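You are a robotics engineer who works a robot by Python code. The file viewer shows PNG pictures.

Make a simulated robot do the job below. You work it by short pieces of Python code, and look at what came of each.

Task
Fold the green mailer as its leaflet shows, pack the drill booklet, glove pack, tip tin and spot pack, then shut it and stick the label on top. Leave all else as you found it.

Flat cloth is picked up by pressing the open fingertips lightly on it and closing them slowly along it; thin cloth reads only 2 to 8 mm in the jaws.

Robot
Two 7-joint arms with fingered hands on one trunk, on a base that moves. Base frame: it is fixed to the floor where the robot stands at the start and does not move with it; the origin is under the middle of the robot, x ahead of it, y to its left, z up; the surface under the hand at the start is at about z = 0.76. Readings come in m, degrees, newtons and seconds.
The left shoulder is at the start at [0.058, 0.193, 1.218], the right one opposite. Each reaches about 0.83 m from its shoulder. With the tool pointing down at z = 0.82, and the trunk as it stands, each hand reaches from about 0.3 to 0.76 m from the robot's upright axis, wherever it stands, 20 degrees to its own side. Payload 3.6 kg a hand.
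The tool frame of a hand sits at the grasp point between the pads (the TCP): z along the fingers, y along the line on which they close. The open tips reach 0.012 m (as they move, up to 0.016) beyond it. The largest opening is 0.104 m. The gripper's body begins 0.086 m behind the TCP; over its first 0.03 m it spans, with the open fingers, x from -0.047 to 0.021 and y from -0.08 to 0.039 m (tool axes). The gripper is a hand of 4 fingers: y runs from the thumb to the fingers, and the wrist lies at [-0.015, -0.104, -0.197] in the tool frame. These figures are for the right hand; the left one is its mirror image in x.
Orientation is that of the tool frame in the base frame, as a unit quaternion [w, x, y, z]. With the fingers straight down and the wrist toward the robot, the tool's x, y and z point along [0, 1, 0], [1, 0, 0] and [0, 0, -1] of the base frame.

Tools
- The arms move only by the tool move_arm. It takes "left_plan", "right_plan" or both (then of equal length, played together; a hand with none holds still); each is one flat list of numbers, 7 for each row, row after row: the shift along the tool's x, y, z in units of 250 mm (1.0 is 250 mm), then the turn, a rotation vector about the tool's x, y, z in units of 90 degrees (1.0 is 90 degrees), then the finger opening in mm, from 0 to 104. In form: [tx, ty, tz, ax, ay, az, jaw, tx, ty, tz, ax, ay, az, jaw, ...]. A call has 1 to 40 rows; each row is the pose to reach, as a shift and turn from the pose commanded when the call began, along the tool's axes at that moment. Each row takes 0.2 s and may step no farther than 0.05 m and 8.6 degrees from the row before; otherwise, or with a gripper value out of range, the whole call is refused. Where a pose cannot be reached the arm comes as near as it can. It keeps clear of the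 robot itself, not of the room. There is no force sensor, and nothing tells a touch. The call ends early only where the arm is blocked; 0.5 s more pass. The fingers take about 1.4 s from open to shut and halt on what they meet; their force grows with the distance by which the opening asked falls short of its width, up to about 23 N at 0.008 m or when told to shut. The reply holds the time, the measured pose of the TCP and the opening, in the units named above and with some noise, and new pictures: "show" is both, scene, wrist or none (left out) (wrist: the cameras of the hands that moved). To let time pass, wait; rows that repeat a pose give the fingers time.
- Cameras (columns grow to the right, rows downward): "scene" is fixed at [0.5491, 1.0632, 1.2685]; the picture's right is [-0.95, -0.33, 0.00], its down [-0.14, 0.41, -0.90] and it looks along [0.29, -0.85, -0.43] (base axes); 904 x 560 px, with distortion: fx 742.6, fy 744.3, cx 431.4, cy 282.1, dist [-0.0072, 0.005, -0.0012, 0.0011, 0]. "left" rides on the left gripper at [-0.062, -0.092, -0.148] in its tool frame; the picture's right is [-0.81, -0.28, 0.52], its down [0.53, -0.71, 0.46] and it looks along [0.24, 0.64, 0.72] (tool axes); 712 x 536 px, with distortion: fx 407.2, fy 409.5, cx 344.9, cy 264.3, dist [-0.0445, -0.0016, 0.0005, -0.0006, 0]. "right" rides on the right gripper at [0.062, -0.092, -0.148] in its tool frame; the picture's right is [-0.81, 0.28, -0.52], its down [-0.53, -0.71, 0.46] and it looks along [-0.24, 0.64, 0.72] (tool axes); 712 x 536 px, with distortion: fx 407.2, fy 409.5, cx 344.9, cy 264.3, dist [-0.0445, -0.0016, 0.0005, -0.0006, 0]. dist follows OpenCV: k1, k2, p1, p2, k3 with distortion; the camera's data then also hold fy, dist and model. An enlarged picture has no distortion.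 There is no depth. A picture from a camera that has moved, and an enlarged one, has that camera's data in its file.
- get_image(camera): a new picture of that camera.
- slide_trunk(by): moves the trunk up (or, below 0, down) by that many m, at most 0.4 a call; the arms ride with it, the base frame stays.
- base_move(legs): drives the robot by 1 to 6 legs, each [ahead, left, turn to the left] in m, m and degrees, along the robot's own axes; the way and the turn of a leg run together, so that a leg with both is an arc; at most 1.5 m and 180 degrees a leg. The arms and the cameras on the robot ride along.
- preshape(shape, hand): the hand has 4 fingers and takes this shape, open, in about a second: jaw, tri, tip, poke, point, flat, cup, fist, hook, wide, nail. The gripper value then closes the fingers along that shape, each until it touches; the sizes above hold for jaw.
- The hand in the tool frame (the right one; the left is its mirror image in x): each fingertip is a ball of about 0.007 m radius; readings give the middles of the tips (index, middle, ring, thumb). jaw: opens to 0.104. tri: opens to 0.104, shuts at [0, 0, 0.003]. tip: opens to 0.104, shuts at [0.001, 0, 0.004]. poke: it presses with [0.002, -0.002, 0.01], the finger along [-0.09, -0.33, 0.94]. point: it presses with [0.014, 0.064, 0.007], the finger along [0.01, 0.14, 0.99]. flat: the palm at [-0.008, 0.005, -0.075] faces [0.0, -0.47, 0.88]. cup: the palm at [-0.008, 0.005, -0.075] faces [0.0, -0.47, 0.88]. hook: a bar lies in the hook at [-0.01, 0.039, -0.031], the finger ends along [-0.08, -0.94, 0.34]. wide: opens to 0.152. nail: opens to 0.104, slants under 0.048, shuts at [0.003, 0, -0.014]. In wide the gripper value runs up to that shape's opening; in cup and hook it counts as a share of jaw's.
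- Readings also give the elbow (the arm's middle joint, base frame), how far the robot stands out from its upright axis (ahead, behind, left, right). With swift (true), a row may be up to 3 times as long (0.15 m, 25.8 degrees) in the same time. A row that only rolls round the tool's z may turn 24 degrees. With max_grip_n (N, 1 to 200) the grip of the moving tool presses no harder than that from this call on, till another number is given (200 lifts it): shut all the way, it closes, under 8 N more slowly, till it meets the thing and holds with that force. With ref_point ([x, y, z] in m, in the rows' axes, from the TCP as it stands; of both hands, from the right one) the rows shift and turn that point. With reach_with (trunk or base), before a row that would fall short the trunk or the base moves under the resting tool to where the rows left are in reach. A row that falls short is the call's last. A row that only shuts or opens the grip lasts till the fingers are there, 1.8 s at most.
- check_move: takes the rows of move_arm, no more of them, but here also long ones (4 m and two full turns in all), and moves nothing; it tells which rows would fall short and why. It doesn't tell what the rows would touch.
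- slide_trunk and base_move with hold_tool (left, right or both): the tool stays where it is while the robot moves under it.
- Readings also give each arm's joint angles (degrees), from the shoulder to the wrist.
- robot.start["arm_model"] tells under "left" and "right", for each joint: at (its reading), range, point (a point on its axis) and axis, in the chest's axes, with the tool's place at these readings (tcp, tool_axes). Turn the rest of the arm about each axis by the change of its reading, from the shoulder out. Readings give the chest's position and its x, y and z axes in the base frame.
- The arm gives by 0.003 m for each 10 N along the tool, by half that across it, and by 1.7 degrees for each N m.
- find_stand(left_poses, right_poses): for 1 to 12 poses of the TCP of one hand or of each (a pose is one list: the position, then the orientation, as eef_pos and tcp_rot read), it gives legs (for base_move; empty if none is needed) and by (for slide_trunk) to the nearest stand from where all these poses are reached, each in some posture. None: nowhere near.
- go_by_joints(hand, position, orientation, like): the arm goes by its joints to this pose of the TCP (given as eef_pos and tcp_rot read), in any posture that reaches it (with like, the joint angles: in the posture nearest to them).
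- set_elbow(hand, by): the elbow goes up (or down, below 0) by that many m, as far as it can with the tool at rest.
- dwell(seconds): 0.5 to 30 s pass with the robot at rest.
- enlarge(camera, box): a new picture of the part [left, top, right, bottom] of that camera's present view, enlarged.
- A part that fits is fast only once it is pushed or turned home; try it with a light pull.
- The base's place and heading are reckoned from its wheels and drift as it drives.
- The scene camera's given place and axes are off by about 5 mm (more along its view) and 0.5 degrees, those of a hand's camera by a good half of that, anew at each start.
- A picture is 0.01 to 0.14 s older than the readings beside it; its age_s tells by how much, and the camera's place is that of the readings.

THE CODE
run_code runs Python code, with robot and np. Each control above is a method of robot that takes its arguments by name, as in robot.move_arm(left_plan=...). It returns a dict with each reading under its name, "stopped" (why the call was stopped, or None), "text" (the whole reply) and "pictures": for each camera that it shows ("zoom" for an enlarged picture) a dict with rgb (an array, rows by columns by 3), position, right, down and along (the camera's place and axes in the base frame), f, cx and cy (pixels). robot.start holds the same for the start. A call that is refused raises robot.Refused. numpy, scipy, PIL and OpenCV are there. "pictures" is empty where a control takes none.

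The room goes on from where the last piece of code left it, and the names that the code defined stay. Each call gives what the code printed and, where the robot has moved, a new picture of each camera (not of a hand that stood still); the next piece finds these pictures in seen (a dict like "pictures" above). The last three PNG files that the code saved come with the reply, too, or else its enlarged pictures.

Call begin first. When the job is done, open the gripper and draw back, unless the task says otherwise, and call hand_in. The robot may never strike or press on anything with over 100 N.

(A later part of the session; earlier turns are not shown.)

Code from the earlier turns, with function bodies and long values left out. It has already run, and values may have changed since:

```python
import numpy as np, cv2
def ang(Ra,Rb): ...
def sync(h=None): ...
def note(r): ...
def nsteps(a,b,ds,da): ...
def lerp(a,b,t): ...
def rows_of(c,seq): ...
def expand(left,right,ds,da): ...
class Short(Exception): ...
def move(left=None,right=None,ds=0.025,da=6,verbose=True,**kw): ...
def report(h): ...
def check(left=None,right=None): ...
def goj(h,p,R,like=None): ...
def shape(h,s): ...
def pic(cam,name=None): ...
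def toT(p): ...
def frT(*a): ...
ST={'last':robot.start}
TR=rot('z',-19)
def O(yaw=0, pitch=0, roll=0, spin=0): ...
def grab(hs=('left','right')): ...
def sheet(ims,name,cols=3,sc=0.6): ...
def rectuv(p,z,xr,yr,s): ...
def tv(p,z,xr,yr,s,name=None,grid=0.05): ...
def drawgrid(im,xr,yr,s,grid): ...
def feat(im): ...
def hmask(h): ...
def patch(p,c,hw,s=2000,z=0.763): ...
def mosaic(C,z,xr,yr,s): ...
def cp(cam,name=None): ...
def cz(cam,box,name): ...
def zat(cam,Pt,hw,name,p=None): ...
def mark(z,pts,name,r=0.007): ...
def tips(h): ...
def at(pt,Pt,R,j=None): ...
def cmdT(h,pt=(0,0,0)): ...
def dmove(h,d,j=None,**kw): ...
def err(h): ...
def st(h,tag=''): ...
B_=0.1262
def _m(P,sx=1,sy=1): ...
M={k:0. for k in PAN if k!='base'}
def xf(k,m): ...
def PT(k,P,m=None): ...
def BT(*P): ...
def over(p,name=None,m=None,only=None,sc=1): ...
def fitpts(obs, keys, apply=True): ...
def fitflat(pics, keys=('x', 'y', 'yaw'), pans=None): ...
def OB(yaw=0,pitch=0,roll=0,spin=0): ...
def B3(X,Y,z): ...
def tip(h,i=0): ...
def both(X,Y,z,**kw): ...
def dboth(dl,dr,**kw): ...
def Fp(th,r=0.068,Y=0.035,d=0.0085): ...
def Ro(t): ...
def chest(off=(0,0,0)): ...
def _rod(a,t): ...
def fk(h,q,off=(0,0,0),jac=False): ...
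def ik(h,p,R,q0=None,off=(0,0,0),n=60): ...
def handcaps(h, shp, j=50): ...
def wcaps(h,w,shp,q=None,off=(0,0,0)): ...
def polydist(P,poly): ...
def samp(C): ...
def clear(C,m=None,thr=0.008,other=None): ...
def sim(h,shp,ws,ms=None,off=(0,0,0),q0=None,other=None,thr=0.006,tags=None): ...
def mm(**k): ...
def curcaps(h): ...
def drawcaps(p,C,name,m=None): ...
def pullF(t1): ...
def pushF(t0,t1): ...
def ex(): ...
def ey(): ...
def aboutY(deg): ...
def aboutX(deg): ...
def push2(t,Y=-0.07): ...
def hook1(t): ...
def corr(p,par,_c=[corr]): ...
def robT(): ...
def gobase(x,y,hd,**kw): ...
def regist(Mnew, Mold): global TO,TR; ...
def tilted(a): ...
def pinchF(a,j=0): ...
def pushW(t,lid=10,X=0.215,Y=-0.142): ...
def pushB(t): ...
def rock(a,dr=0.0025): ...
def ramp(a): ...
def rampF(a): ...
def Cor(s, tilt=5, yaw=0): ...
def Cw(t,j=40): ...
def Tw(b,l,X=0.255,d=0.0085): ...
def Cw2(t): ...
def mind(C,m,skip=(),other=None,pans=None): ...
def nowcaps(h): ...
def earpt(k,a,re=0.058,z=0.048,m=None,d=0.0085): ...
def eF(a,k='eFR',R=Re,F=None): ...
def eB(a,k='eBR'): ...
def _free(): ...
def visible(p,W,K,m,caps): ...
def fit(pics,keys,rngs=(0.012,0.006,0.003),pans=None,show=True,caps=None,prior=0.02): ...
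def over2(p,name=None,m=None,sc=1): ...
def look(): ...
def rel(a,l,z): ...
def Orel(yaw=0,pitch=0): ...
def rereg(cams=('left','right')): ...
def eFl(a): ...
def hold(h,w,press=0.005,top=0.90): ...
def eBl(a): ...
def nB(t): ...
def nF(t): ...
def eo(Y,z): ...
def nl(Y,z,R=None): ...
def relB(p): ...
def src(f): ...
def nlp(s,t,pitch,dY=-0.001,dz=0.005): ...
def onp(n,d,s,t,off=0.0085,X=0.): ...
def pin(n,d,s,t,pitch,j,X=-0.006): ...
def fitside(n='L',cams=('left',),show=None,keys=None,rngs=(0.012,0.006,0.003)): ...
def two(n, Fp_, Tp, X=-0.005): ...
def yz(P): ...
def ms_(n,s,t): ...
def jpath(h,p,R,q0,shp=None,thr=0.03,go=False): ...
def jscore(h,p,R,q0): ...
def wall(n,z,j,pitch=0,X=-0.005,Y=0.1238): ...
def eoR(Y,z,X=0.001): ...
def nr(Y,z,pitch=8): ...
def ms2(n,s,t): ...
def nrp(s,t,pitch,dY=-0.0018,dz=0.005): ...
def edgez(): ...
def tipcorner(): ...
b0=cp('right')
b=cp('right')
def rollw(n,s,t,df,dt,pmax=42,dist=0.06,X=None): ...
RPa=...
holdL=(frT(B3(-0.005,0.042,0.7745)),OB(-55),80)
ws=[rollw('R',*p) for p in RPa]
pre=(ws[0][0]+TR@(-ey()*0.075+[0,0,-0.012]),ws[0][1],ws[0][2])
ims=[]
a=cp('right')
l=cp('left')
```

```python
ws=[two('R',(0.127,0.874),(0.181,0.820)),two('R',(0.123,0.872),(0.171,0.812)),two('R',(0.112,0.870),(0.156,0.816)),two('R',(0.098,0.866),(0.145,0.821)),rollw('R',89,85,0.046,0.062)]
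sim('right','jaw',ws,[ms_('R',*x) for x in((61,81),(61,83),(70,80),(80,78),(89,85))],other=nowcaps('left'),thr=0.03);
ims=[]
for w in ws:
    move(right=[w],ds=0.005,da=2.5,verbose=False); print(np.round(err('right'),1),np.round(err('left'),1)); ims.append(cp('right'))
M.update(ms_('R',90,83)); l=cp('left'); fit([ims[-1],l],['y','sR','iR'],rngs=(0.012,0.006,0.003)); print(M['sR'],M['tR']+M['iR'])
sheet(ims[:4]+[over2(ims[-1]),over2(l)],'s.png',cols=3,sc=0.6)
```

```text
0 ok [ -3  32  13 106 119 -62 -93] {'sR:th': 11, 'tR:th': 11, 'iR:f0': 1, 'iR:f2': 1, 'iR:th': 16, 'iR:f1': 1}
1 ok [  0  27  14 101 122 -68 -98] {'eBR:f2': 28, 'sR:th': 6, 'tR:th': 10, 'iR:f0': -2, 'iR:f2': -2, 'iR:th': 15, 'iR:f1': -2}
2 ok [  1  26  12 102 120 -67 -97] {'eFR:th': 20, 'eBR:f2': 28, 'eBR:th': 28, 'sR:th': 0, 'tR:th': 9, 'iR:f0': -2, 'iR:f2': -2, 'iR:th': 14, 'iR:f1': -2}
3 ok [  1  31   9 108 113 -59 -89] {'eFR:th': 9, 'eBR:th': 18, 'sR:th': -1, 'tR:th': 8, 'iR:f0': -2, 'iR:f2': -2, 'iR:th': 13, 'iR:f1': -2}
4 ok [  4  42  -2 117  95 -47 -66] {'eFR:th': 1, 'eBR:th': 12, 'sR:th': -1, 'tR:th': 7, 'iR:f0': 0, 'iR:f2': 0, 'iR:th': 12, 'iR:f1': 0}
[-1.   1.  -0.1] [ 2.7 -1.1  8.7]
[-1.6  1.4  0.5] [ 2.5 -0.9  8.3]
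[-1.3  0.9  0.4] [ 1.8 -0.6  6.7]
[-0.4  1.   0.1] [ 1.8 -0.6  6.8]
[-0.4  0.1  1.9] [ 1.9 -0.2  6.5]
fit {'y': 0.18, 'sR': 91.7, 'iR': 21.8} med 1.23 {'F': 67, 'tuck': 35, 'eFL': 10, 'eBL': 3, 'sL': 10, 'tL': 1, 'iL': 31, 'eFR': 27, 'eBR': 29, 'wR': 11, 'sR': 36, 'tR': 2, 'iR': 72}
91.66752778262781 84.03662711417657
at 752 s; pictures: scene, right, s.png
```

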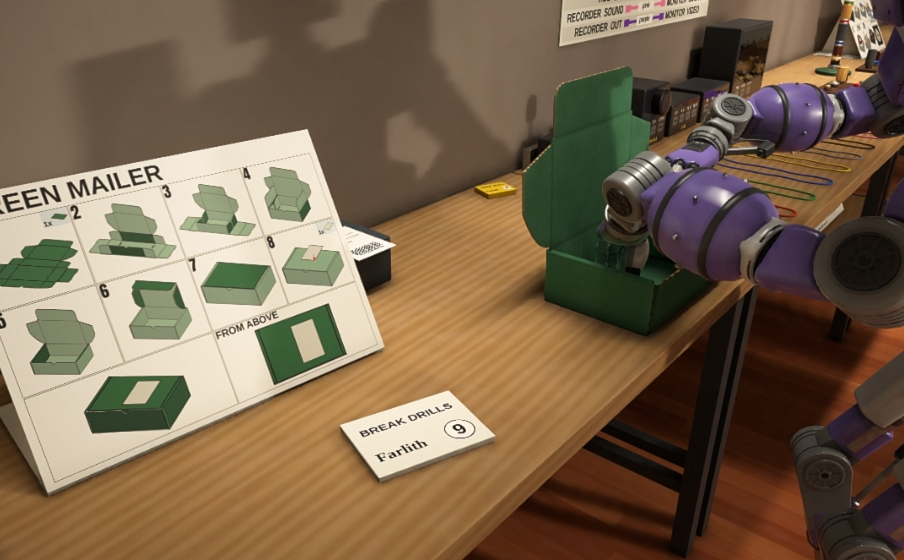

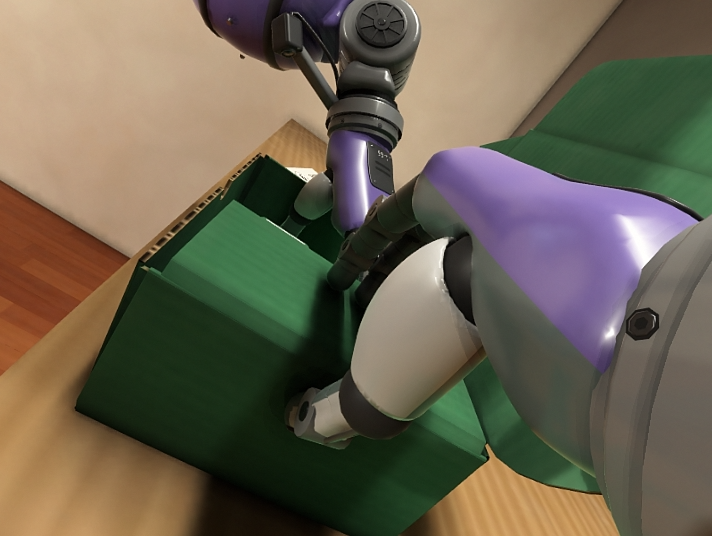

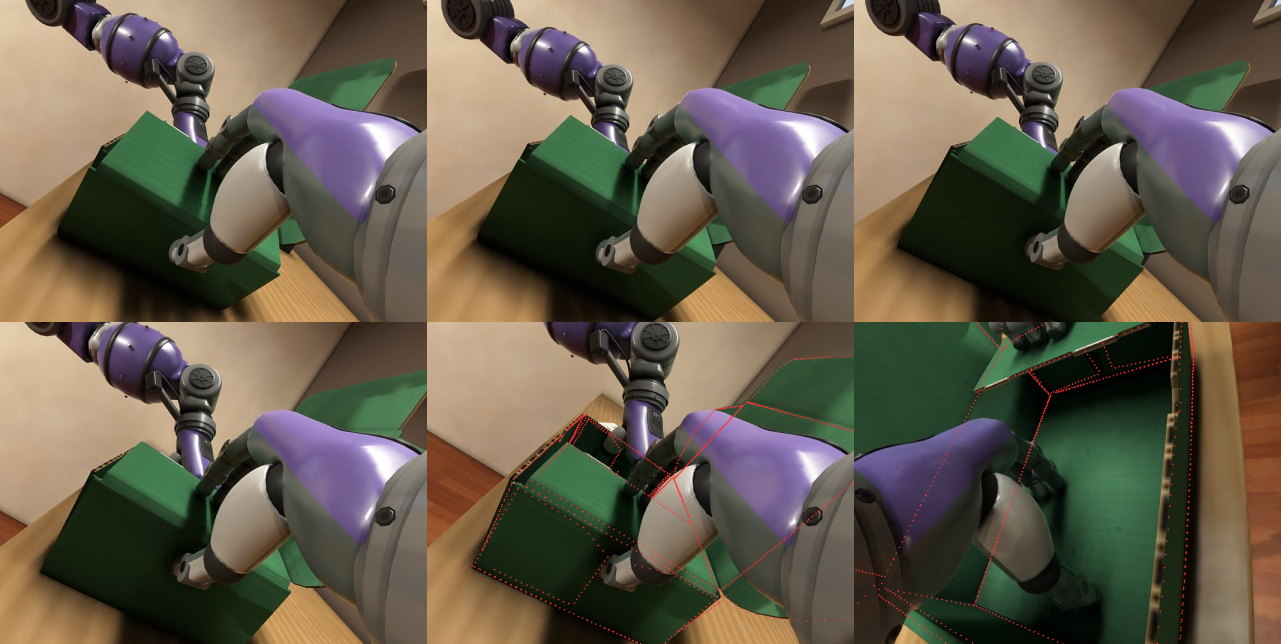

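```python
M['y']=0.182
ims=[]
for p in [(89.5,100,0.046,0.058),(89.5,120,0.046,0.053),(89.5,140,0.044,0.047),(89,154,0.044,0.043)]:
    move(right=[rollw('R',*p)],ds=0.006,da=3,verbose=False); print(p,np.round(err('right'),1),np.round(err('left'),1),ST['last']['right_opening'],relB(toT(tips('right')))[[0,3]])
    ims+=[cp('left')]
M.update(ms_('R',90,154)); r_=cp('right'); fit([ims[-1],r_],['y','sR','iR'])
sheet(ims,'s.png',cols=2,sc=0.7)
```

```text
(89.5, 100, 0.046, 0.058) [-1.5 -0.7  1.9] [2.  0.  6.5] 0.0486 [[-0.0122 -0.0786  0.0807]
 [-0.0064 -0.1365  0.0604]]
(89.5, 120, 0.046, 0.053) [-1.5  2.   1.8] [ 2.1 -0.1  6.6] 0.0451 [[-0.0129 -0.0763  0.064 ]
 [-0.0064 -0.1341  0.0561]]
(89.5, 140, 0.044, 0.047) [ 0.1 -0.   1.1] [ 1.8 -0.   6.5] 0.0374 [[-0.011  -0.0875  0.0505]
 [-0.0046 -0.1364  0.0485]]
(89, 154, 0.044, 0.043) [-0.5 -2.1  2. ] [ 2.1 -0.4  6.8] 0.0266 [[-0.012  -0.1028  0.0436]
 [-0.0054 -0.1345  0.0455]]
fit {'y': 0.1793, 'sR': 91.2, 'iR': 72.6} med 0.90 {'F': 65, 'iL': 49, 'eBR': 4, 'wR': 4, 'sR': 33, 'tR': 3, 'iR': 42, 'eFL': 11, 'eBL': 5, 'wL': 22, 'sL': 8, 'eFR': 25}
at 757 s; pictures: scene, right, s.png
```

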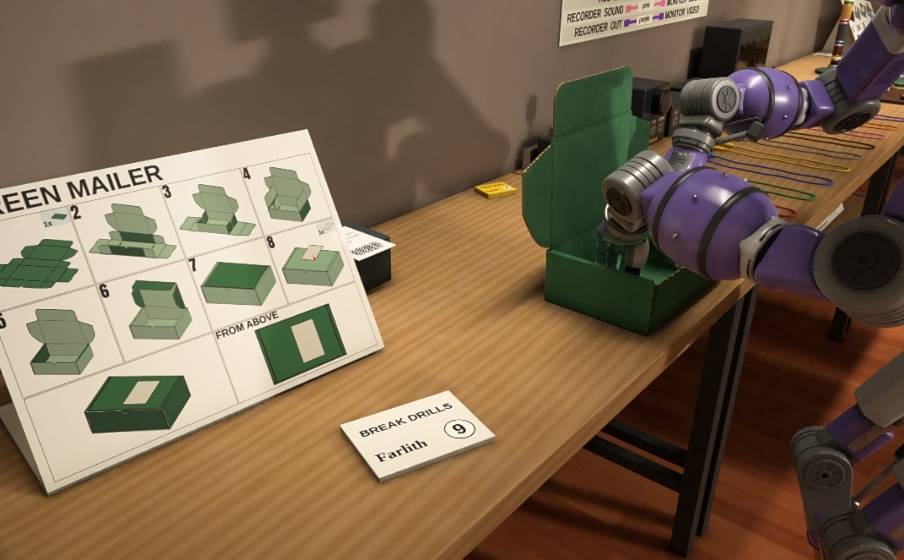

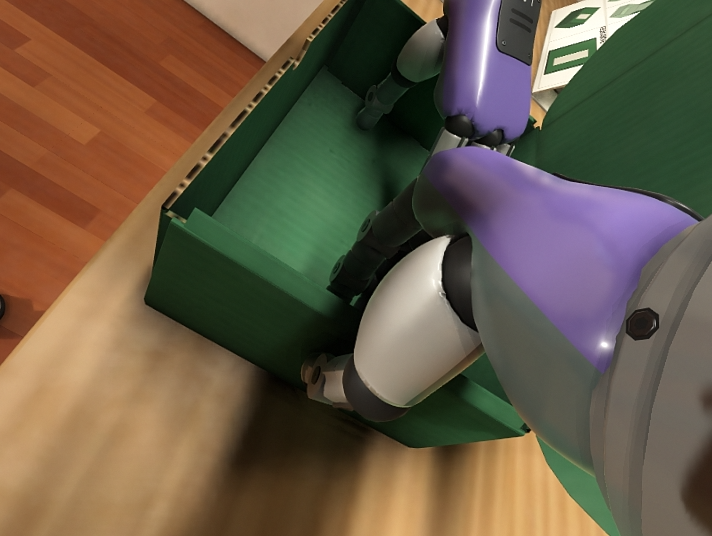

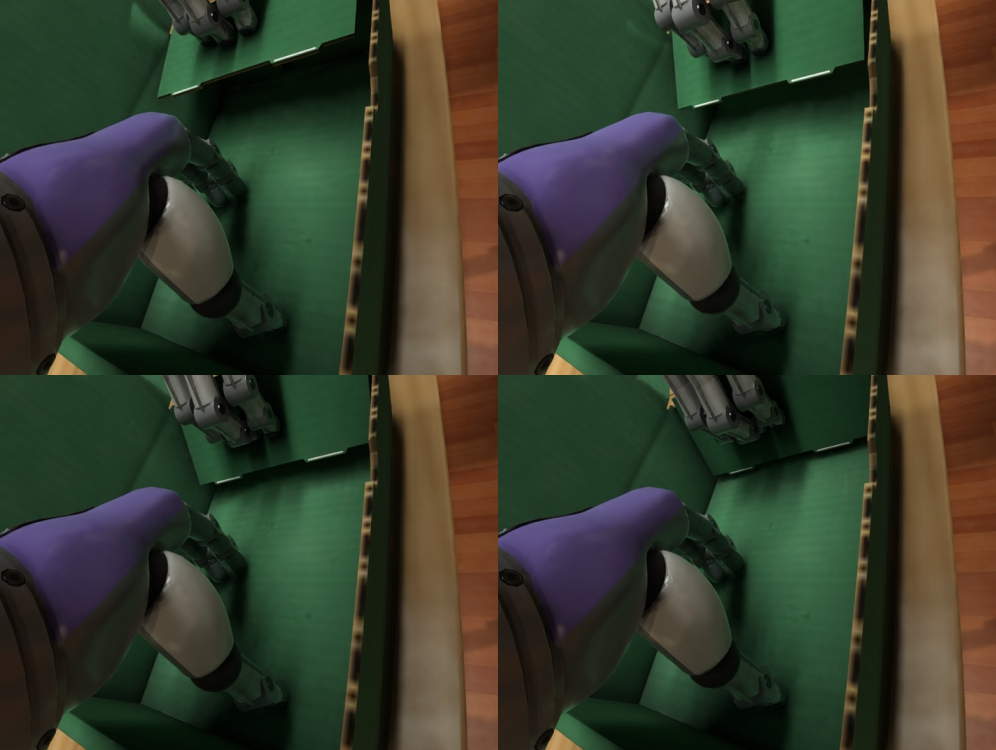

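```python
M['y']=0.180
move(right=[wall('R',0.806,28,Y=0.1150)],ds=0.004,verbose=False); print(np.round(err('right'),1),ST['last']['right_opening'])
move(right=[wall('R',0.795,31,Y=0.1135),wall('R',0.783,33,Y=0.112)],ds=0.004,verbose=False); print(np.round(err('right'),1),ST['last']['right_opening'],relB(toT(tips('right'))))
ims=[zat('left',B3(0,-0.115,0.77),170,'/tmp/t.png')]
for w in [wall('R',0.7835,22,Y=0.1165),wall('R',0.784,12,Y=0.1205),wall('R',0.7845,0,Y=0.123)]:
    move(right=[w],ds=0.002,da=3,verbose=False); print(np.round(err('right'),1),np.round(err('left'),1),ST['last']['right_opening'],relB(toT(tips('right')))[[0,3]])
    ims+=[zat('left',B3(0,-0.115,0.77),170,'/tmp/t.png')]
sheet(ims,'s.png',cols=2,sc=0.8)
```

```text
[-0.4  1.7  1.1] 0.0265
[-1.6  0.1  0.6] 0.0314 [[-0.0113 -0.094   0.0208]
 [ 0.0045 -0.0921  0.0212]
 [ 0.0208 -0.0924  0.023 ]
 [-0.0073 -0.1342  0.0227]]
[-1.  -1.6 -1.7] [ 2.9 -1.   6.5] 0.0214 [[-0.0117 -0.1071  0.0209]
 [-0.0057 -0.1313  0.0216]]
[-1.6 -1.6 -1.9] [ 2.9 -1.   6.4] 0.0135 [[-0.0118 -0.1137  0.0207]
 [-0.0064 -0.1331  0.022 ]]
[-0.   0.3 -1.9] [2.9 0.  7.2] 0.009 [[-0.0111 -0.1148  0.0192]
 [-0.0057 -0.1325  0.0227]]
at 762 s; pictures: scene, right, left, t.png, s.png
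```

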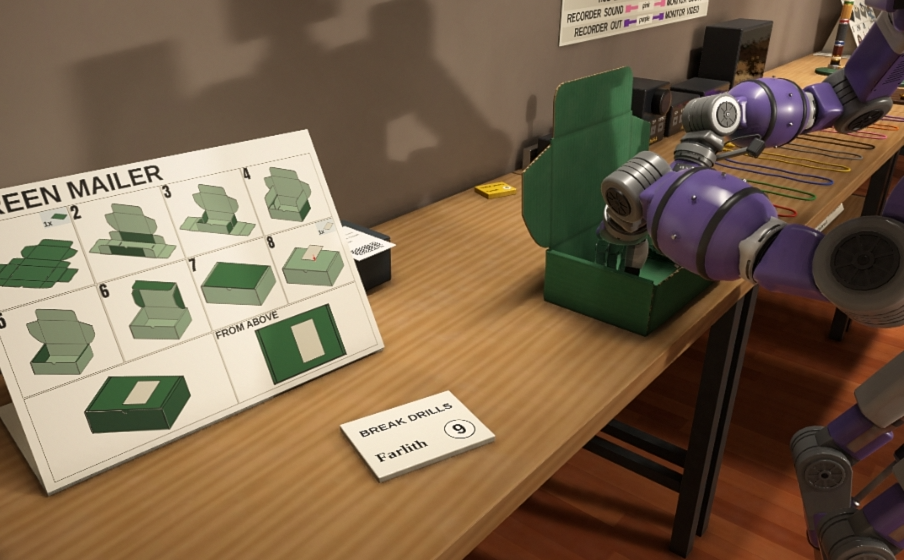

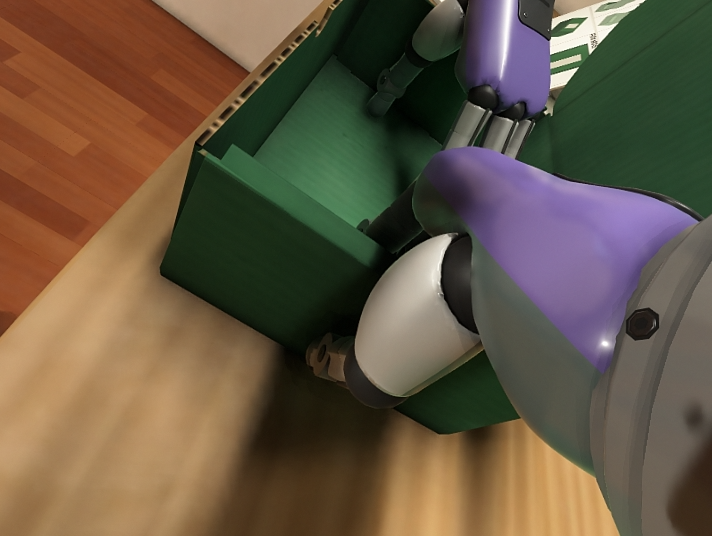

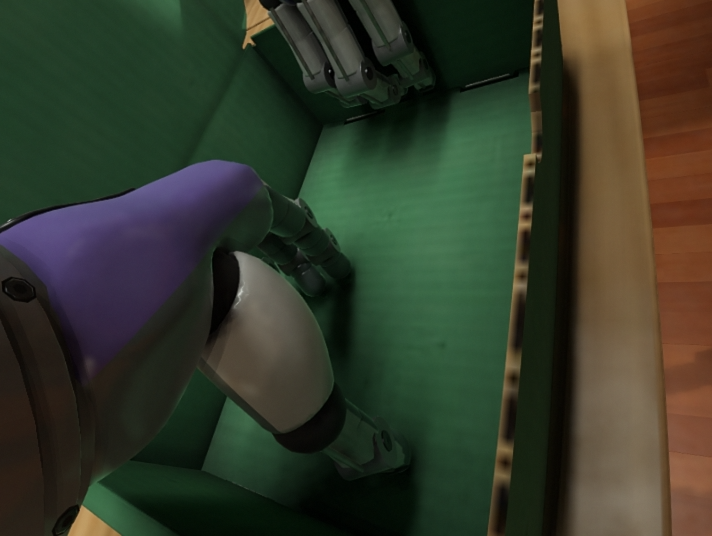

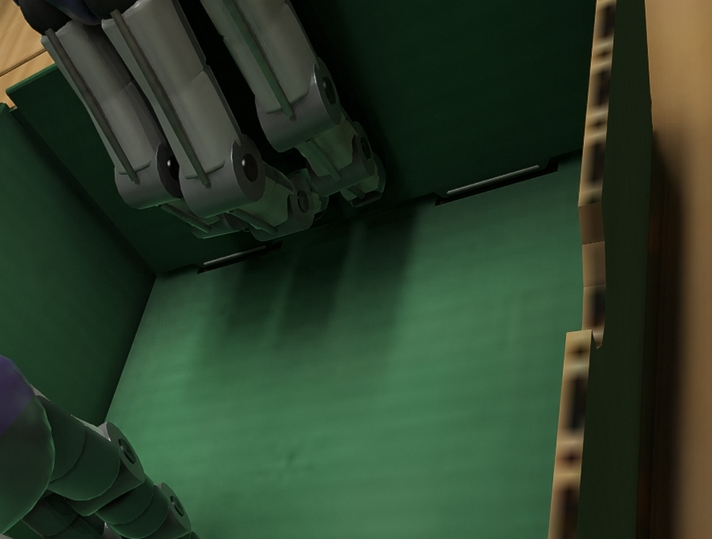

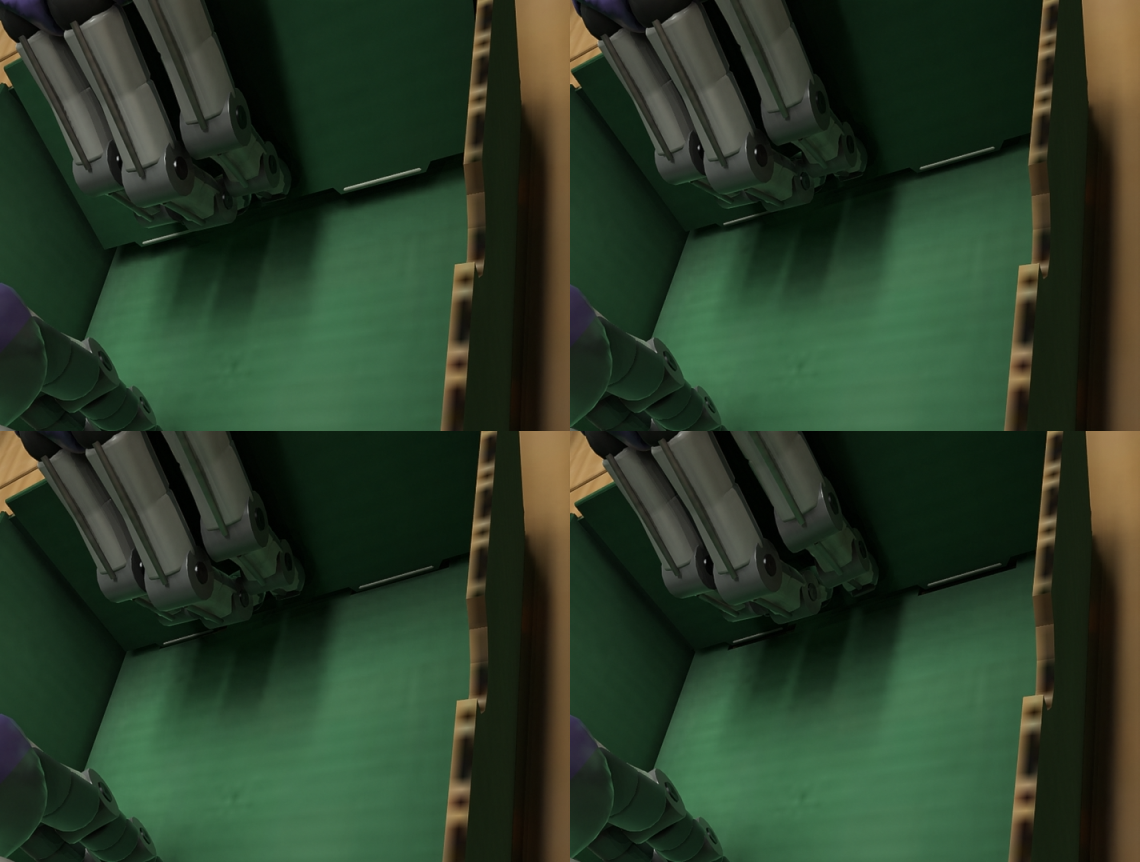

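```python
move(right=[wall('R',0.7845,36,Y=0.122)],verbose=False)
move(right=[wall('R',0.88,36,Y=0.123)],ds=0.015)
a=zat('left',B3(-0.04,-0.12,0.765),65,'/tmp/t.png'); b=zat('left',B3(0.04,-0.12,0.765),65,'/tmp/t.png')
move(left=[(frT(B3(-0.01,0.042,0.80)),None,60),(frT(B3(-0.02,0.042,0.89)),None,60)]); sync()
M.update(ms_('R',90,180)); P=look(); fit([P['left'],P['right']],['x','y','yaw','sR','iR','F','B','lid','tuck','wL','wR'])
sheet([a,b,over2(P['left']),over2(P['right'])],'s.png',cols=2,sc=0.8)
```

```text
right T [0.5502 0.0586 0.8839] err mm [-0.9  1.   0.9] ang 0.2 open 0.0371 J [24.4, 53.6, -14.2, 131.6, 66.1, -69.7, -19.6]
left T [0.5466 0.2236 0.8892] err mm [ 0.2  0.4 -0.8] ang 0.3 open 0.0601 J [58.7, 21.3, -43.3, 107.3, 60.9, -83.0, -28.1]
fit {'x': 0.5602, 'y': 0.1792, 'yaw': -3.6, 'sR': 83.3, 'iR': 92.4, 'F': 86.5, 'B': 84.7, 'lid': 2.9, 'tuck': -1.2, 'wL': 0.4, 'wR': -1.6} med 0.36 {'F': 55, 'eFL': 27, 'eBL': 9, 'wL': 22, 'tL': 2, 'iL': 71, 'eFR': 14, 'eBR': 10, 'wR': 16, 'tR': 3, 'iR': 38, 'tuck': 9, 'sL': 13, 'sR': 26}
at 768 s; pictures: scene, right, left, t.png, s.png
```

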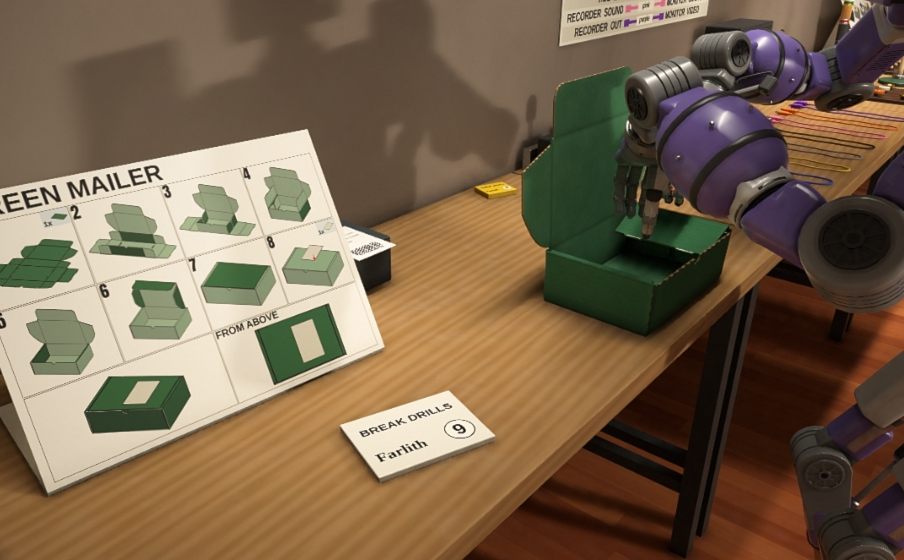

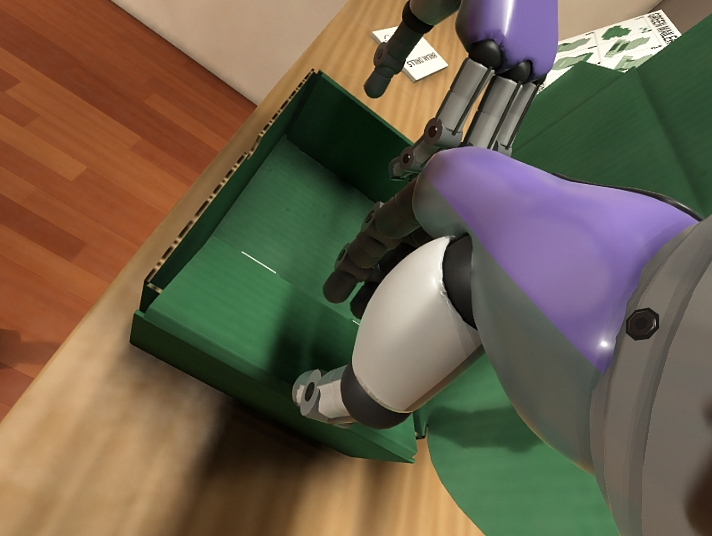

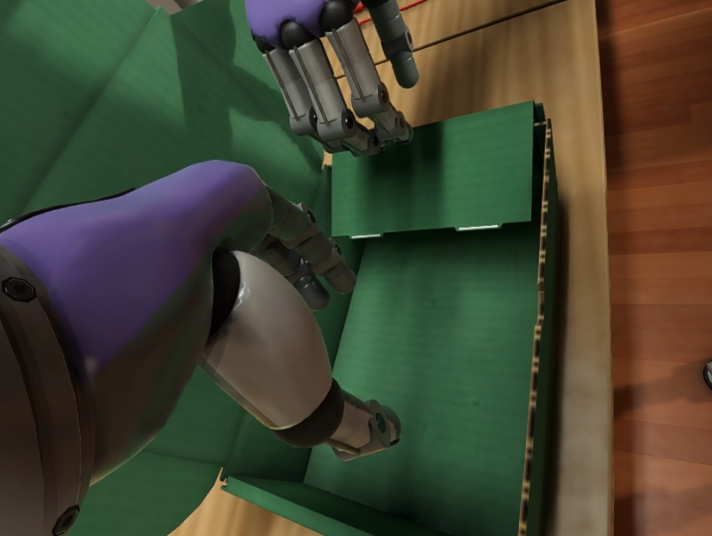

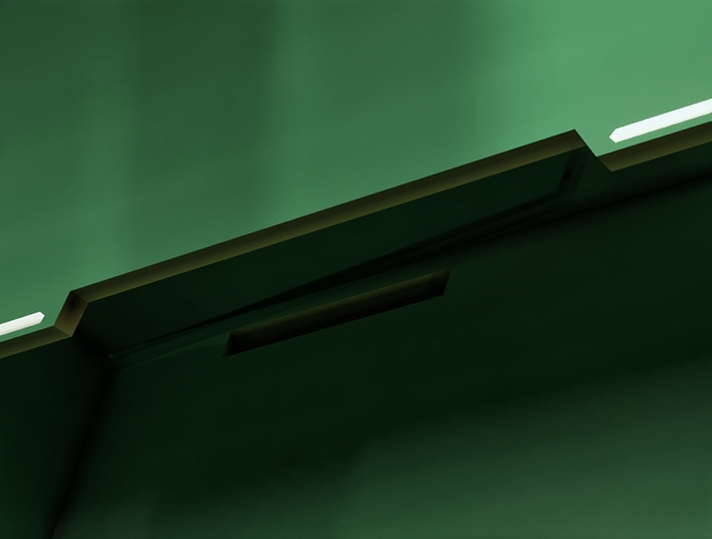

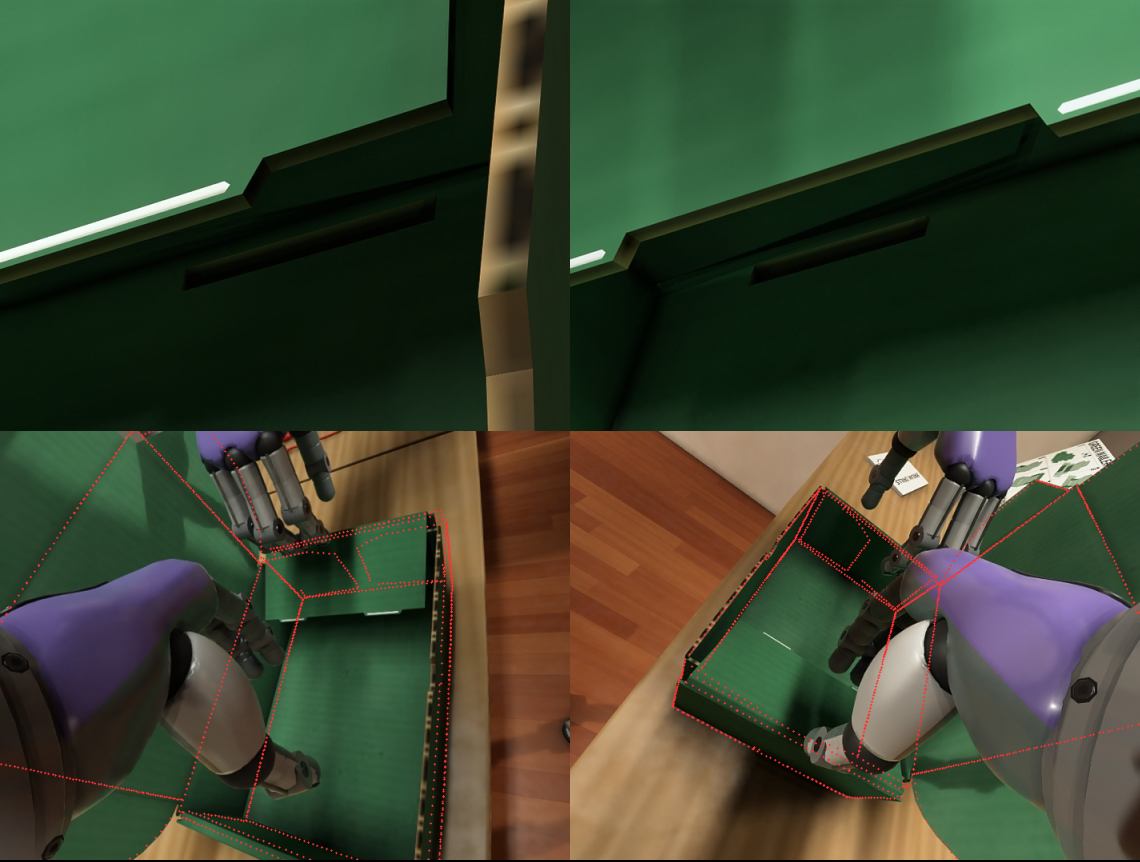

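```python
M.update(ms_('R',84,125)); fit([P['left'],P['right']],['sR','iR'],rngs=(0.015,0.008,0.004)); print(M['sR'],M['tR']+M['iR'])
holdL=(frT(B3(-0.005,0.042,0.7745)),OB(-55),80)
hold('left',holdL,0.007,top=0.885)
w0=two('R',(0.078,0.838),(0.150,0.822))
sim('right','jaw',[(w0[0]+[0,0,0.05],w0[1],w0[2]),w0],other=nowcaps('left'),thr=0.015)
move(right=[(w0[0]+[0,0,0.05],w0[1],w0[2])],verbose=False); sync('right'); move(right=[w0],ds=0.012,verbose=False)
for p in [(89.5,122,0.046,0.053),(89.5,140,0.044,0.047),(89,154,0.044,0.043)]:
    move(right=[rollw('R',*p)],ds=0.006,da=3,verbose=False); print(p,np.round(err('right'),1),np.round(err('left'),1),ST['last']['right_opening'])
move(right=[wall('R',0.806,28,Y=0.1150),wall('R',0.795,31,Y=0.1135),wall('R',0.784,33,Y=0.112)],ds=0.004,verbose=False)
ims=[]
for w in [wall('R',0.784,22,Y=0.1165),wall('R',0.7835,12,Y=0.1205),wall('R',0.783,0,Y=0.123),wall('R',0.780,0,Y=0.123),wall('R',0.777,0,Y=0.123)]:
    move(right=[w],ds=0.002,da=3,verbose=False); print(np.round(err('right'),1),np.round(err('left'),1),ST['last']['right_opening'],relB(toT(tips('right')))[[0,3]])
    ims+=[zat('left',B3(-0.04,-0.12,0.765),65,'/tmp/t.png')]
sheet(ims[1:],'s.png',cols=2,sc=0.8)
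```

```text
fit {'sR': 81.0, 'iR': 28.9} med 0.49 {'F': 67, 'eFL': 33, 'eBL': 8, 'wL': 22, 'tL': 2, 'iL': 71, 'eFR': 13, 'eBR': 9, 'wR': 16, 'tR': 3, 'iR': 77, 'tuck': 9, 'sL': 13, 'sR': 27}
81.0430880267028 118.89458219100737
left T [0.5587 0.2196 0.7741] err mm [ 0.9 -1.9  6.6] ang 0.6 open 0.0807 J [52.3, 18.5, -47.6, 90.8, 57.1, -68.3, -42.4]
[0.7707 0.7713 0.7749 0.771 ]
0 ok [ 12  54  -5 130  75 -55 -32] {}
1 ok [ 10  50 -10 124  73 -51 -40] {'eFR:th': 14, 'sR:th': 5, 'tR:th': 6, 'iR:f0': 8, 'iR:f2': 8, 'iR:th': 12, 'iR:f1': 8}
(89.5, 122, 0.046, 0.053) [ 1.5 -3.9 -1. ] [ 0.3 -1.5  6.7] 0.0376
(89.5, 140, 0.044, 0.047) [0.3 0.6 0.3] [ 0.3 -0.8  6.6] 0.0326
(89, 154, 0.044, 0.043) [ 1.1 -0.7  0.5] [ 0.4 -0.8  6.6] 0.028
[ 0.1 -1.1 -3.1] [ 2.9 -1.   6.9] 0.0194 [[-0.0108 -0.1048  0.0196]
 [-0.0061 -0.1268  0.0211]]
[ 0.5 -2.2 -2. ] [ 2.8 -1.   6.8] 0.0147 [[-0.0106 -0.1111  0.0194]
 [-0.005  -0.1288  0.0225]]
[0.6 0.9 0.4] [ 2.6 -1.2  6.9] 0.0106 [[-0.0118 -0.1104  0.0213]
 [-0.0048 -0.1279  0.023 ]]
[0.6 1.  2.9] [ 2.5 -1.2  6.9] 0.0104 [[-0.0117 -0.1103  0.0208]
 [-0.0048 -0.1277  0.0225]]
[1.5 1.9 4.6] [ 2.5 -1.2  6.9] 0.0104 [[-0.0109 -0.1094  0.0196]
 [-0.0039 -0.1269  0.0212]]
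at 784 s; pictures: scene, right, left, t.png, s.png
```

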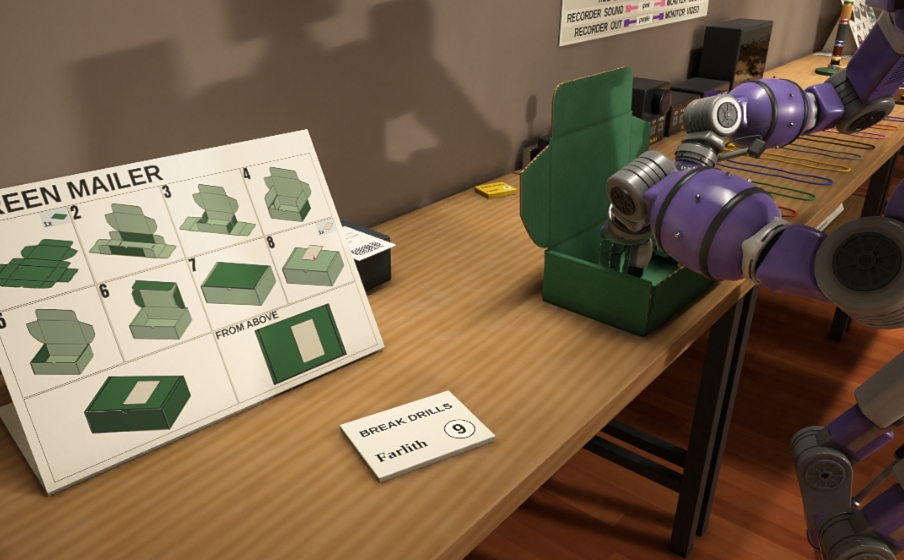

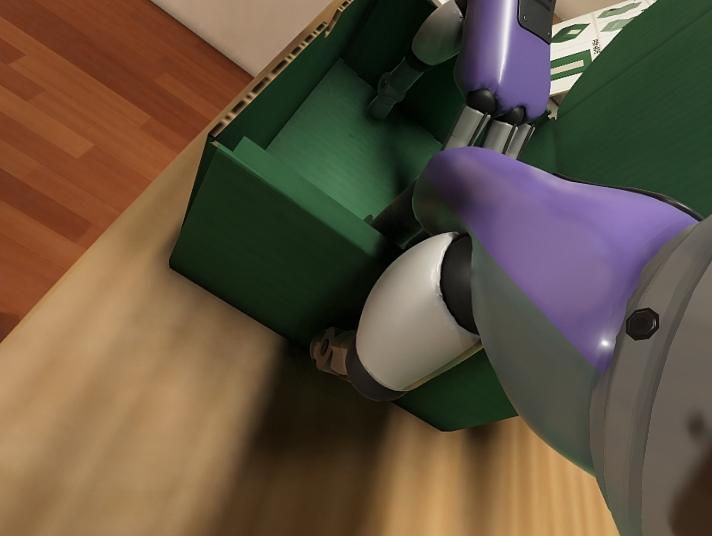

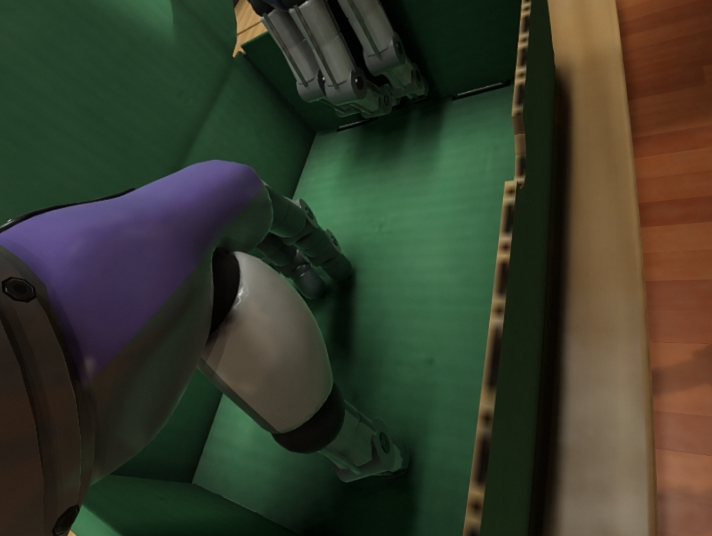

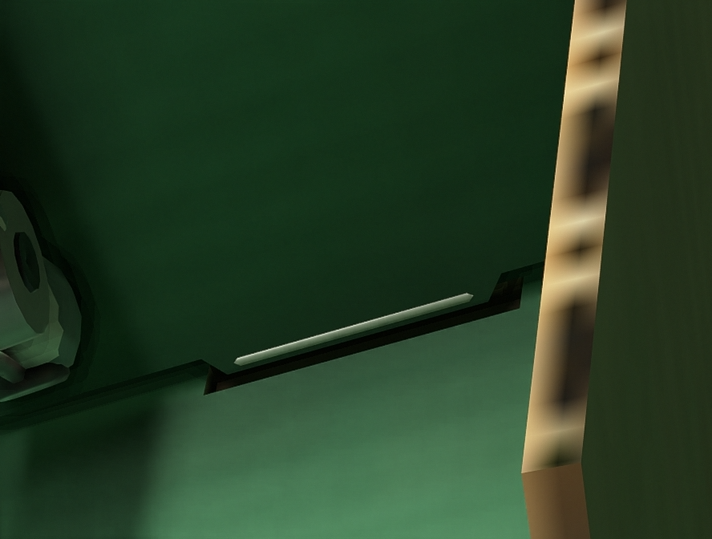

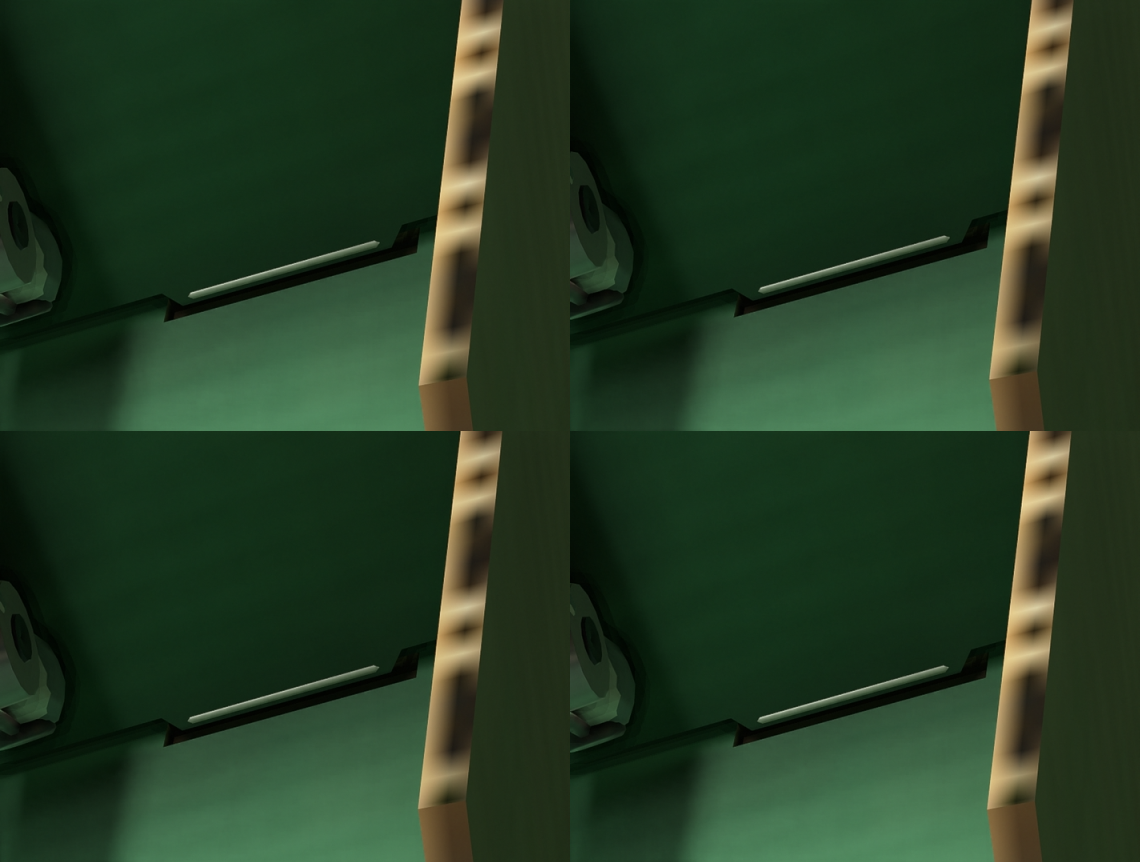

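```python
M['y']+=0.0042
move(right=[wall('R',0.783,0,Y=0.1235)],ds=0.003,verbose=False)
move(right=[wall('R',0.783,34,Y=0.111),wall('R',0.795,36,Y=0.110),wall('R',0.812,34,Y=0.111)],ds=0.004,verbose=False); print(np.round(err('right'),1),ST['last']['right_opening'],relB(toT(tips('right'))))
ims=[zat('left',B3(0,-0.11,0.79),150,'/tmp/t.png')]
for w in [wall('R',0.806,29,Y=0.1125),wall('R',0.801,22,Y=0.115),wall('R',0.798,12,Y=0.119),wall('R',0.796,0,Y=0.121)]:
    move(right=[w],ds=0.002,da=3,verbose=False); print(np.round(err('right'),1),np.round(err('left'),1),ST['last']['right_opening'],relB(toT(tips('right')))[[0,3]])
    ims+=[zat('left',B3(0,-0.11,0.79),150,'/tmp/t.png')]
sheet(ims[1:],'s.png',cols=2,sc=0.8)
```

```text
[ 0.2 -0.9 -0.8] 0.0334 [[-0.0105 -0.0904  0.049 ]
 [ 0.006  -0.0891  0.0491]
 [ 0.0223 -0.0904  0.0505]
 [-0.0044 -0.1342  0.0497]]
[-0.2 -0.1 -0.5] [ 2.6 -1.3  6.9] 0.0287 [[-0.0112 -0.0945  0.0418]
 [-0.0047 -0.1328  0.0447]]
[ 0.3 -3.4 -0.6] [ 2.6 -1.5  6.8] 0.0211 [[-0.0115 -0.107   0.039 ]
 [-0.005  -0.1329  0.0406]]
[-1.5 -2.4  0.4] [ 2.9 -0.8  6.8] 0.014 [[-0.0115 -0.1116  0.037 ]
 [-0.0077 -0.1298  0.0375]]
[-1.5 -0.5  2.8] [ 2.9 -0.7  6.8] 0.0111 [[-0.0121 -0.1114  0.0359]
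 [-0.0064 -0.1311  0.0383]]
at 793 s; pictures: scene, right, t.png, s.png
```

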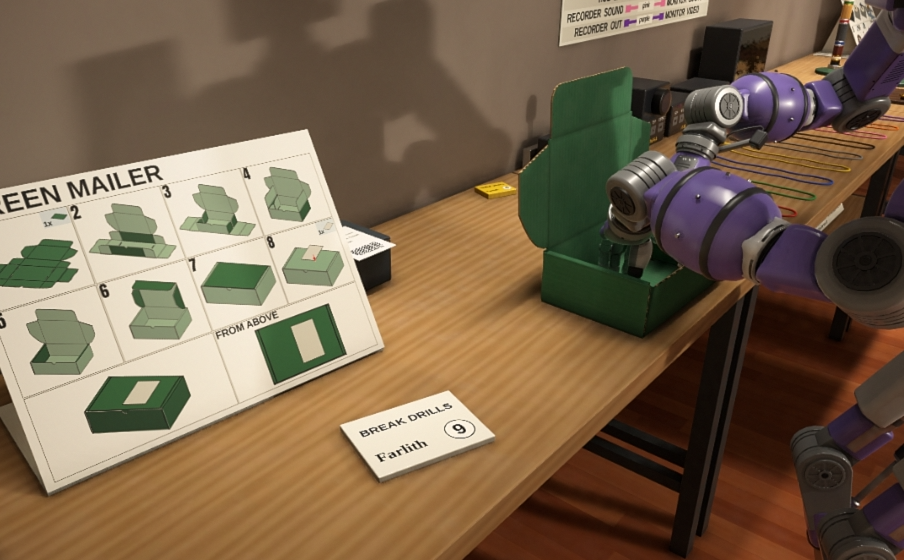

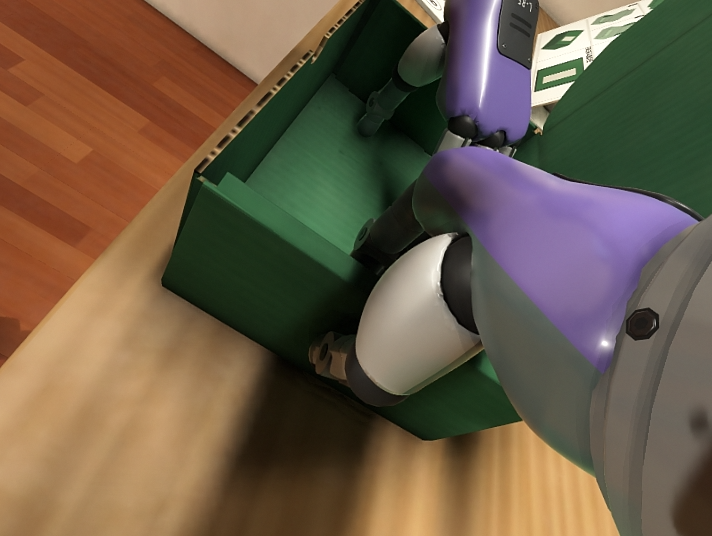

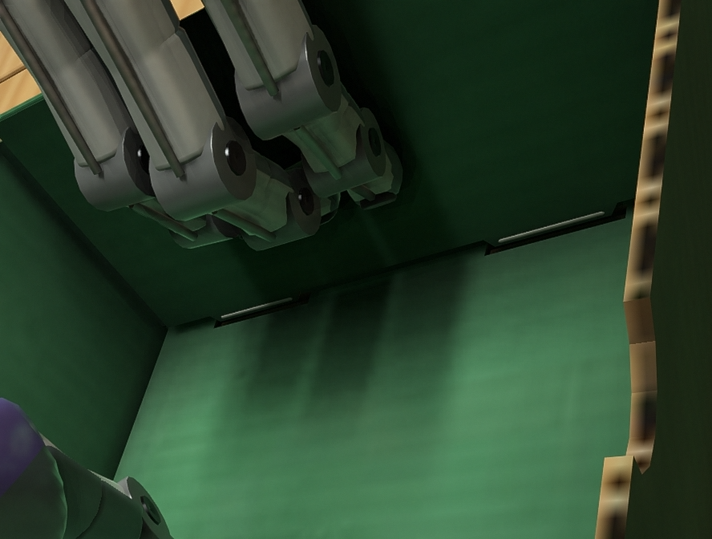

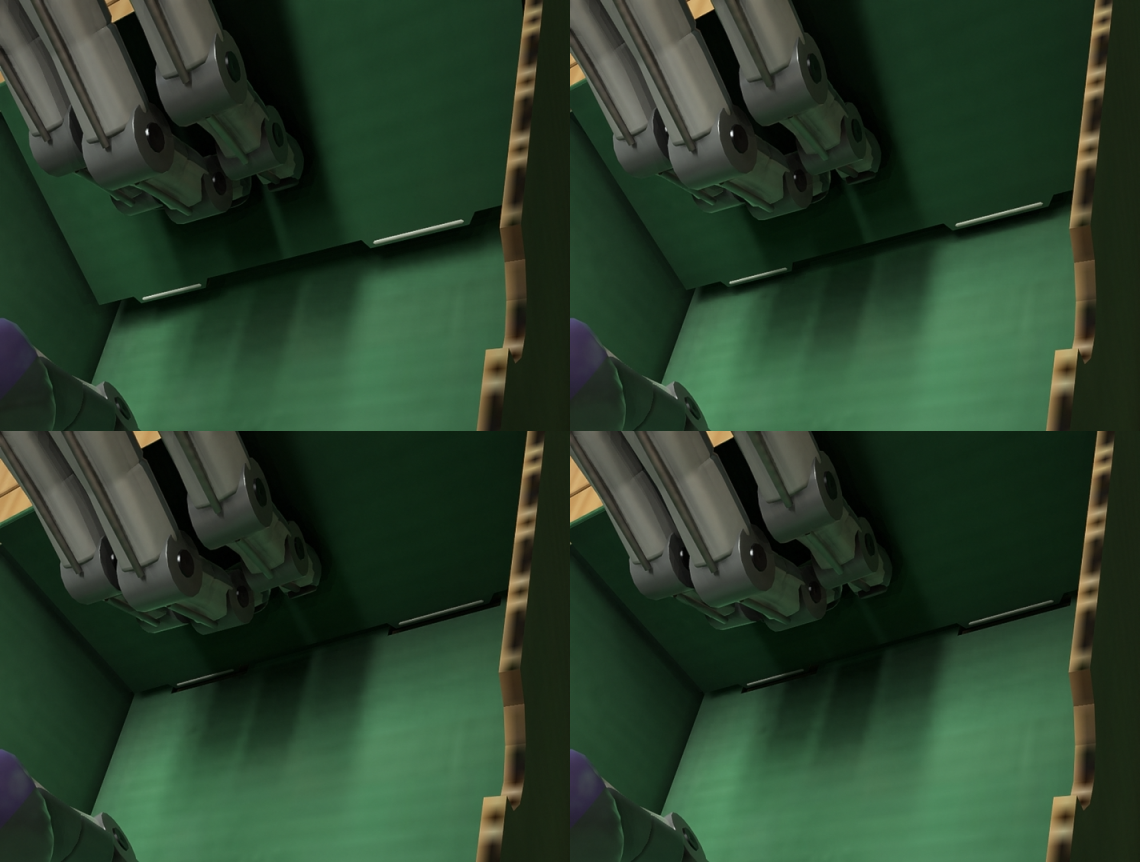

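```python
a=zat('right',B3(-0.075,-0.123,0.838),60,'/tmp/t.png'); b=zat('left',B3(0.078,-0.123,0.838),60,'/tmp/t.png'); c=zat('scene',B3(-0.075,0.123,0.838),40,'/tmp/t.png'); d=zat('left',B3(0.075,0.123,0.838),60,'/tmp/t.png')
sheet([a,b,c,d],'s.png',cols=2,sc=0.8)
```

```text
at 793 s; pictures: t.png, s.png
```

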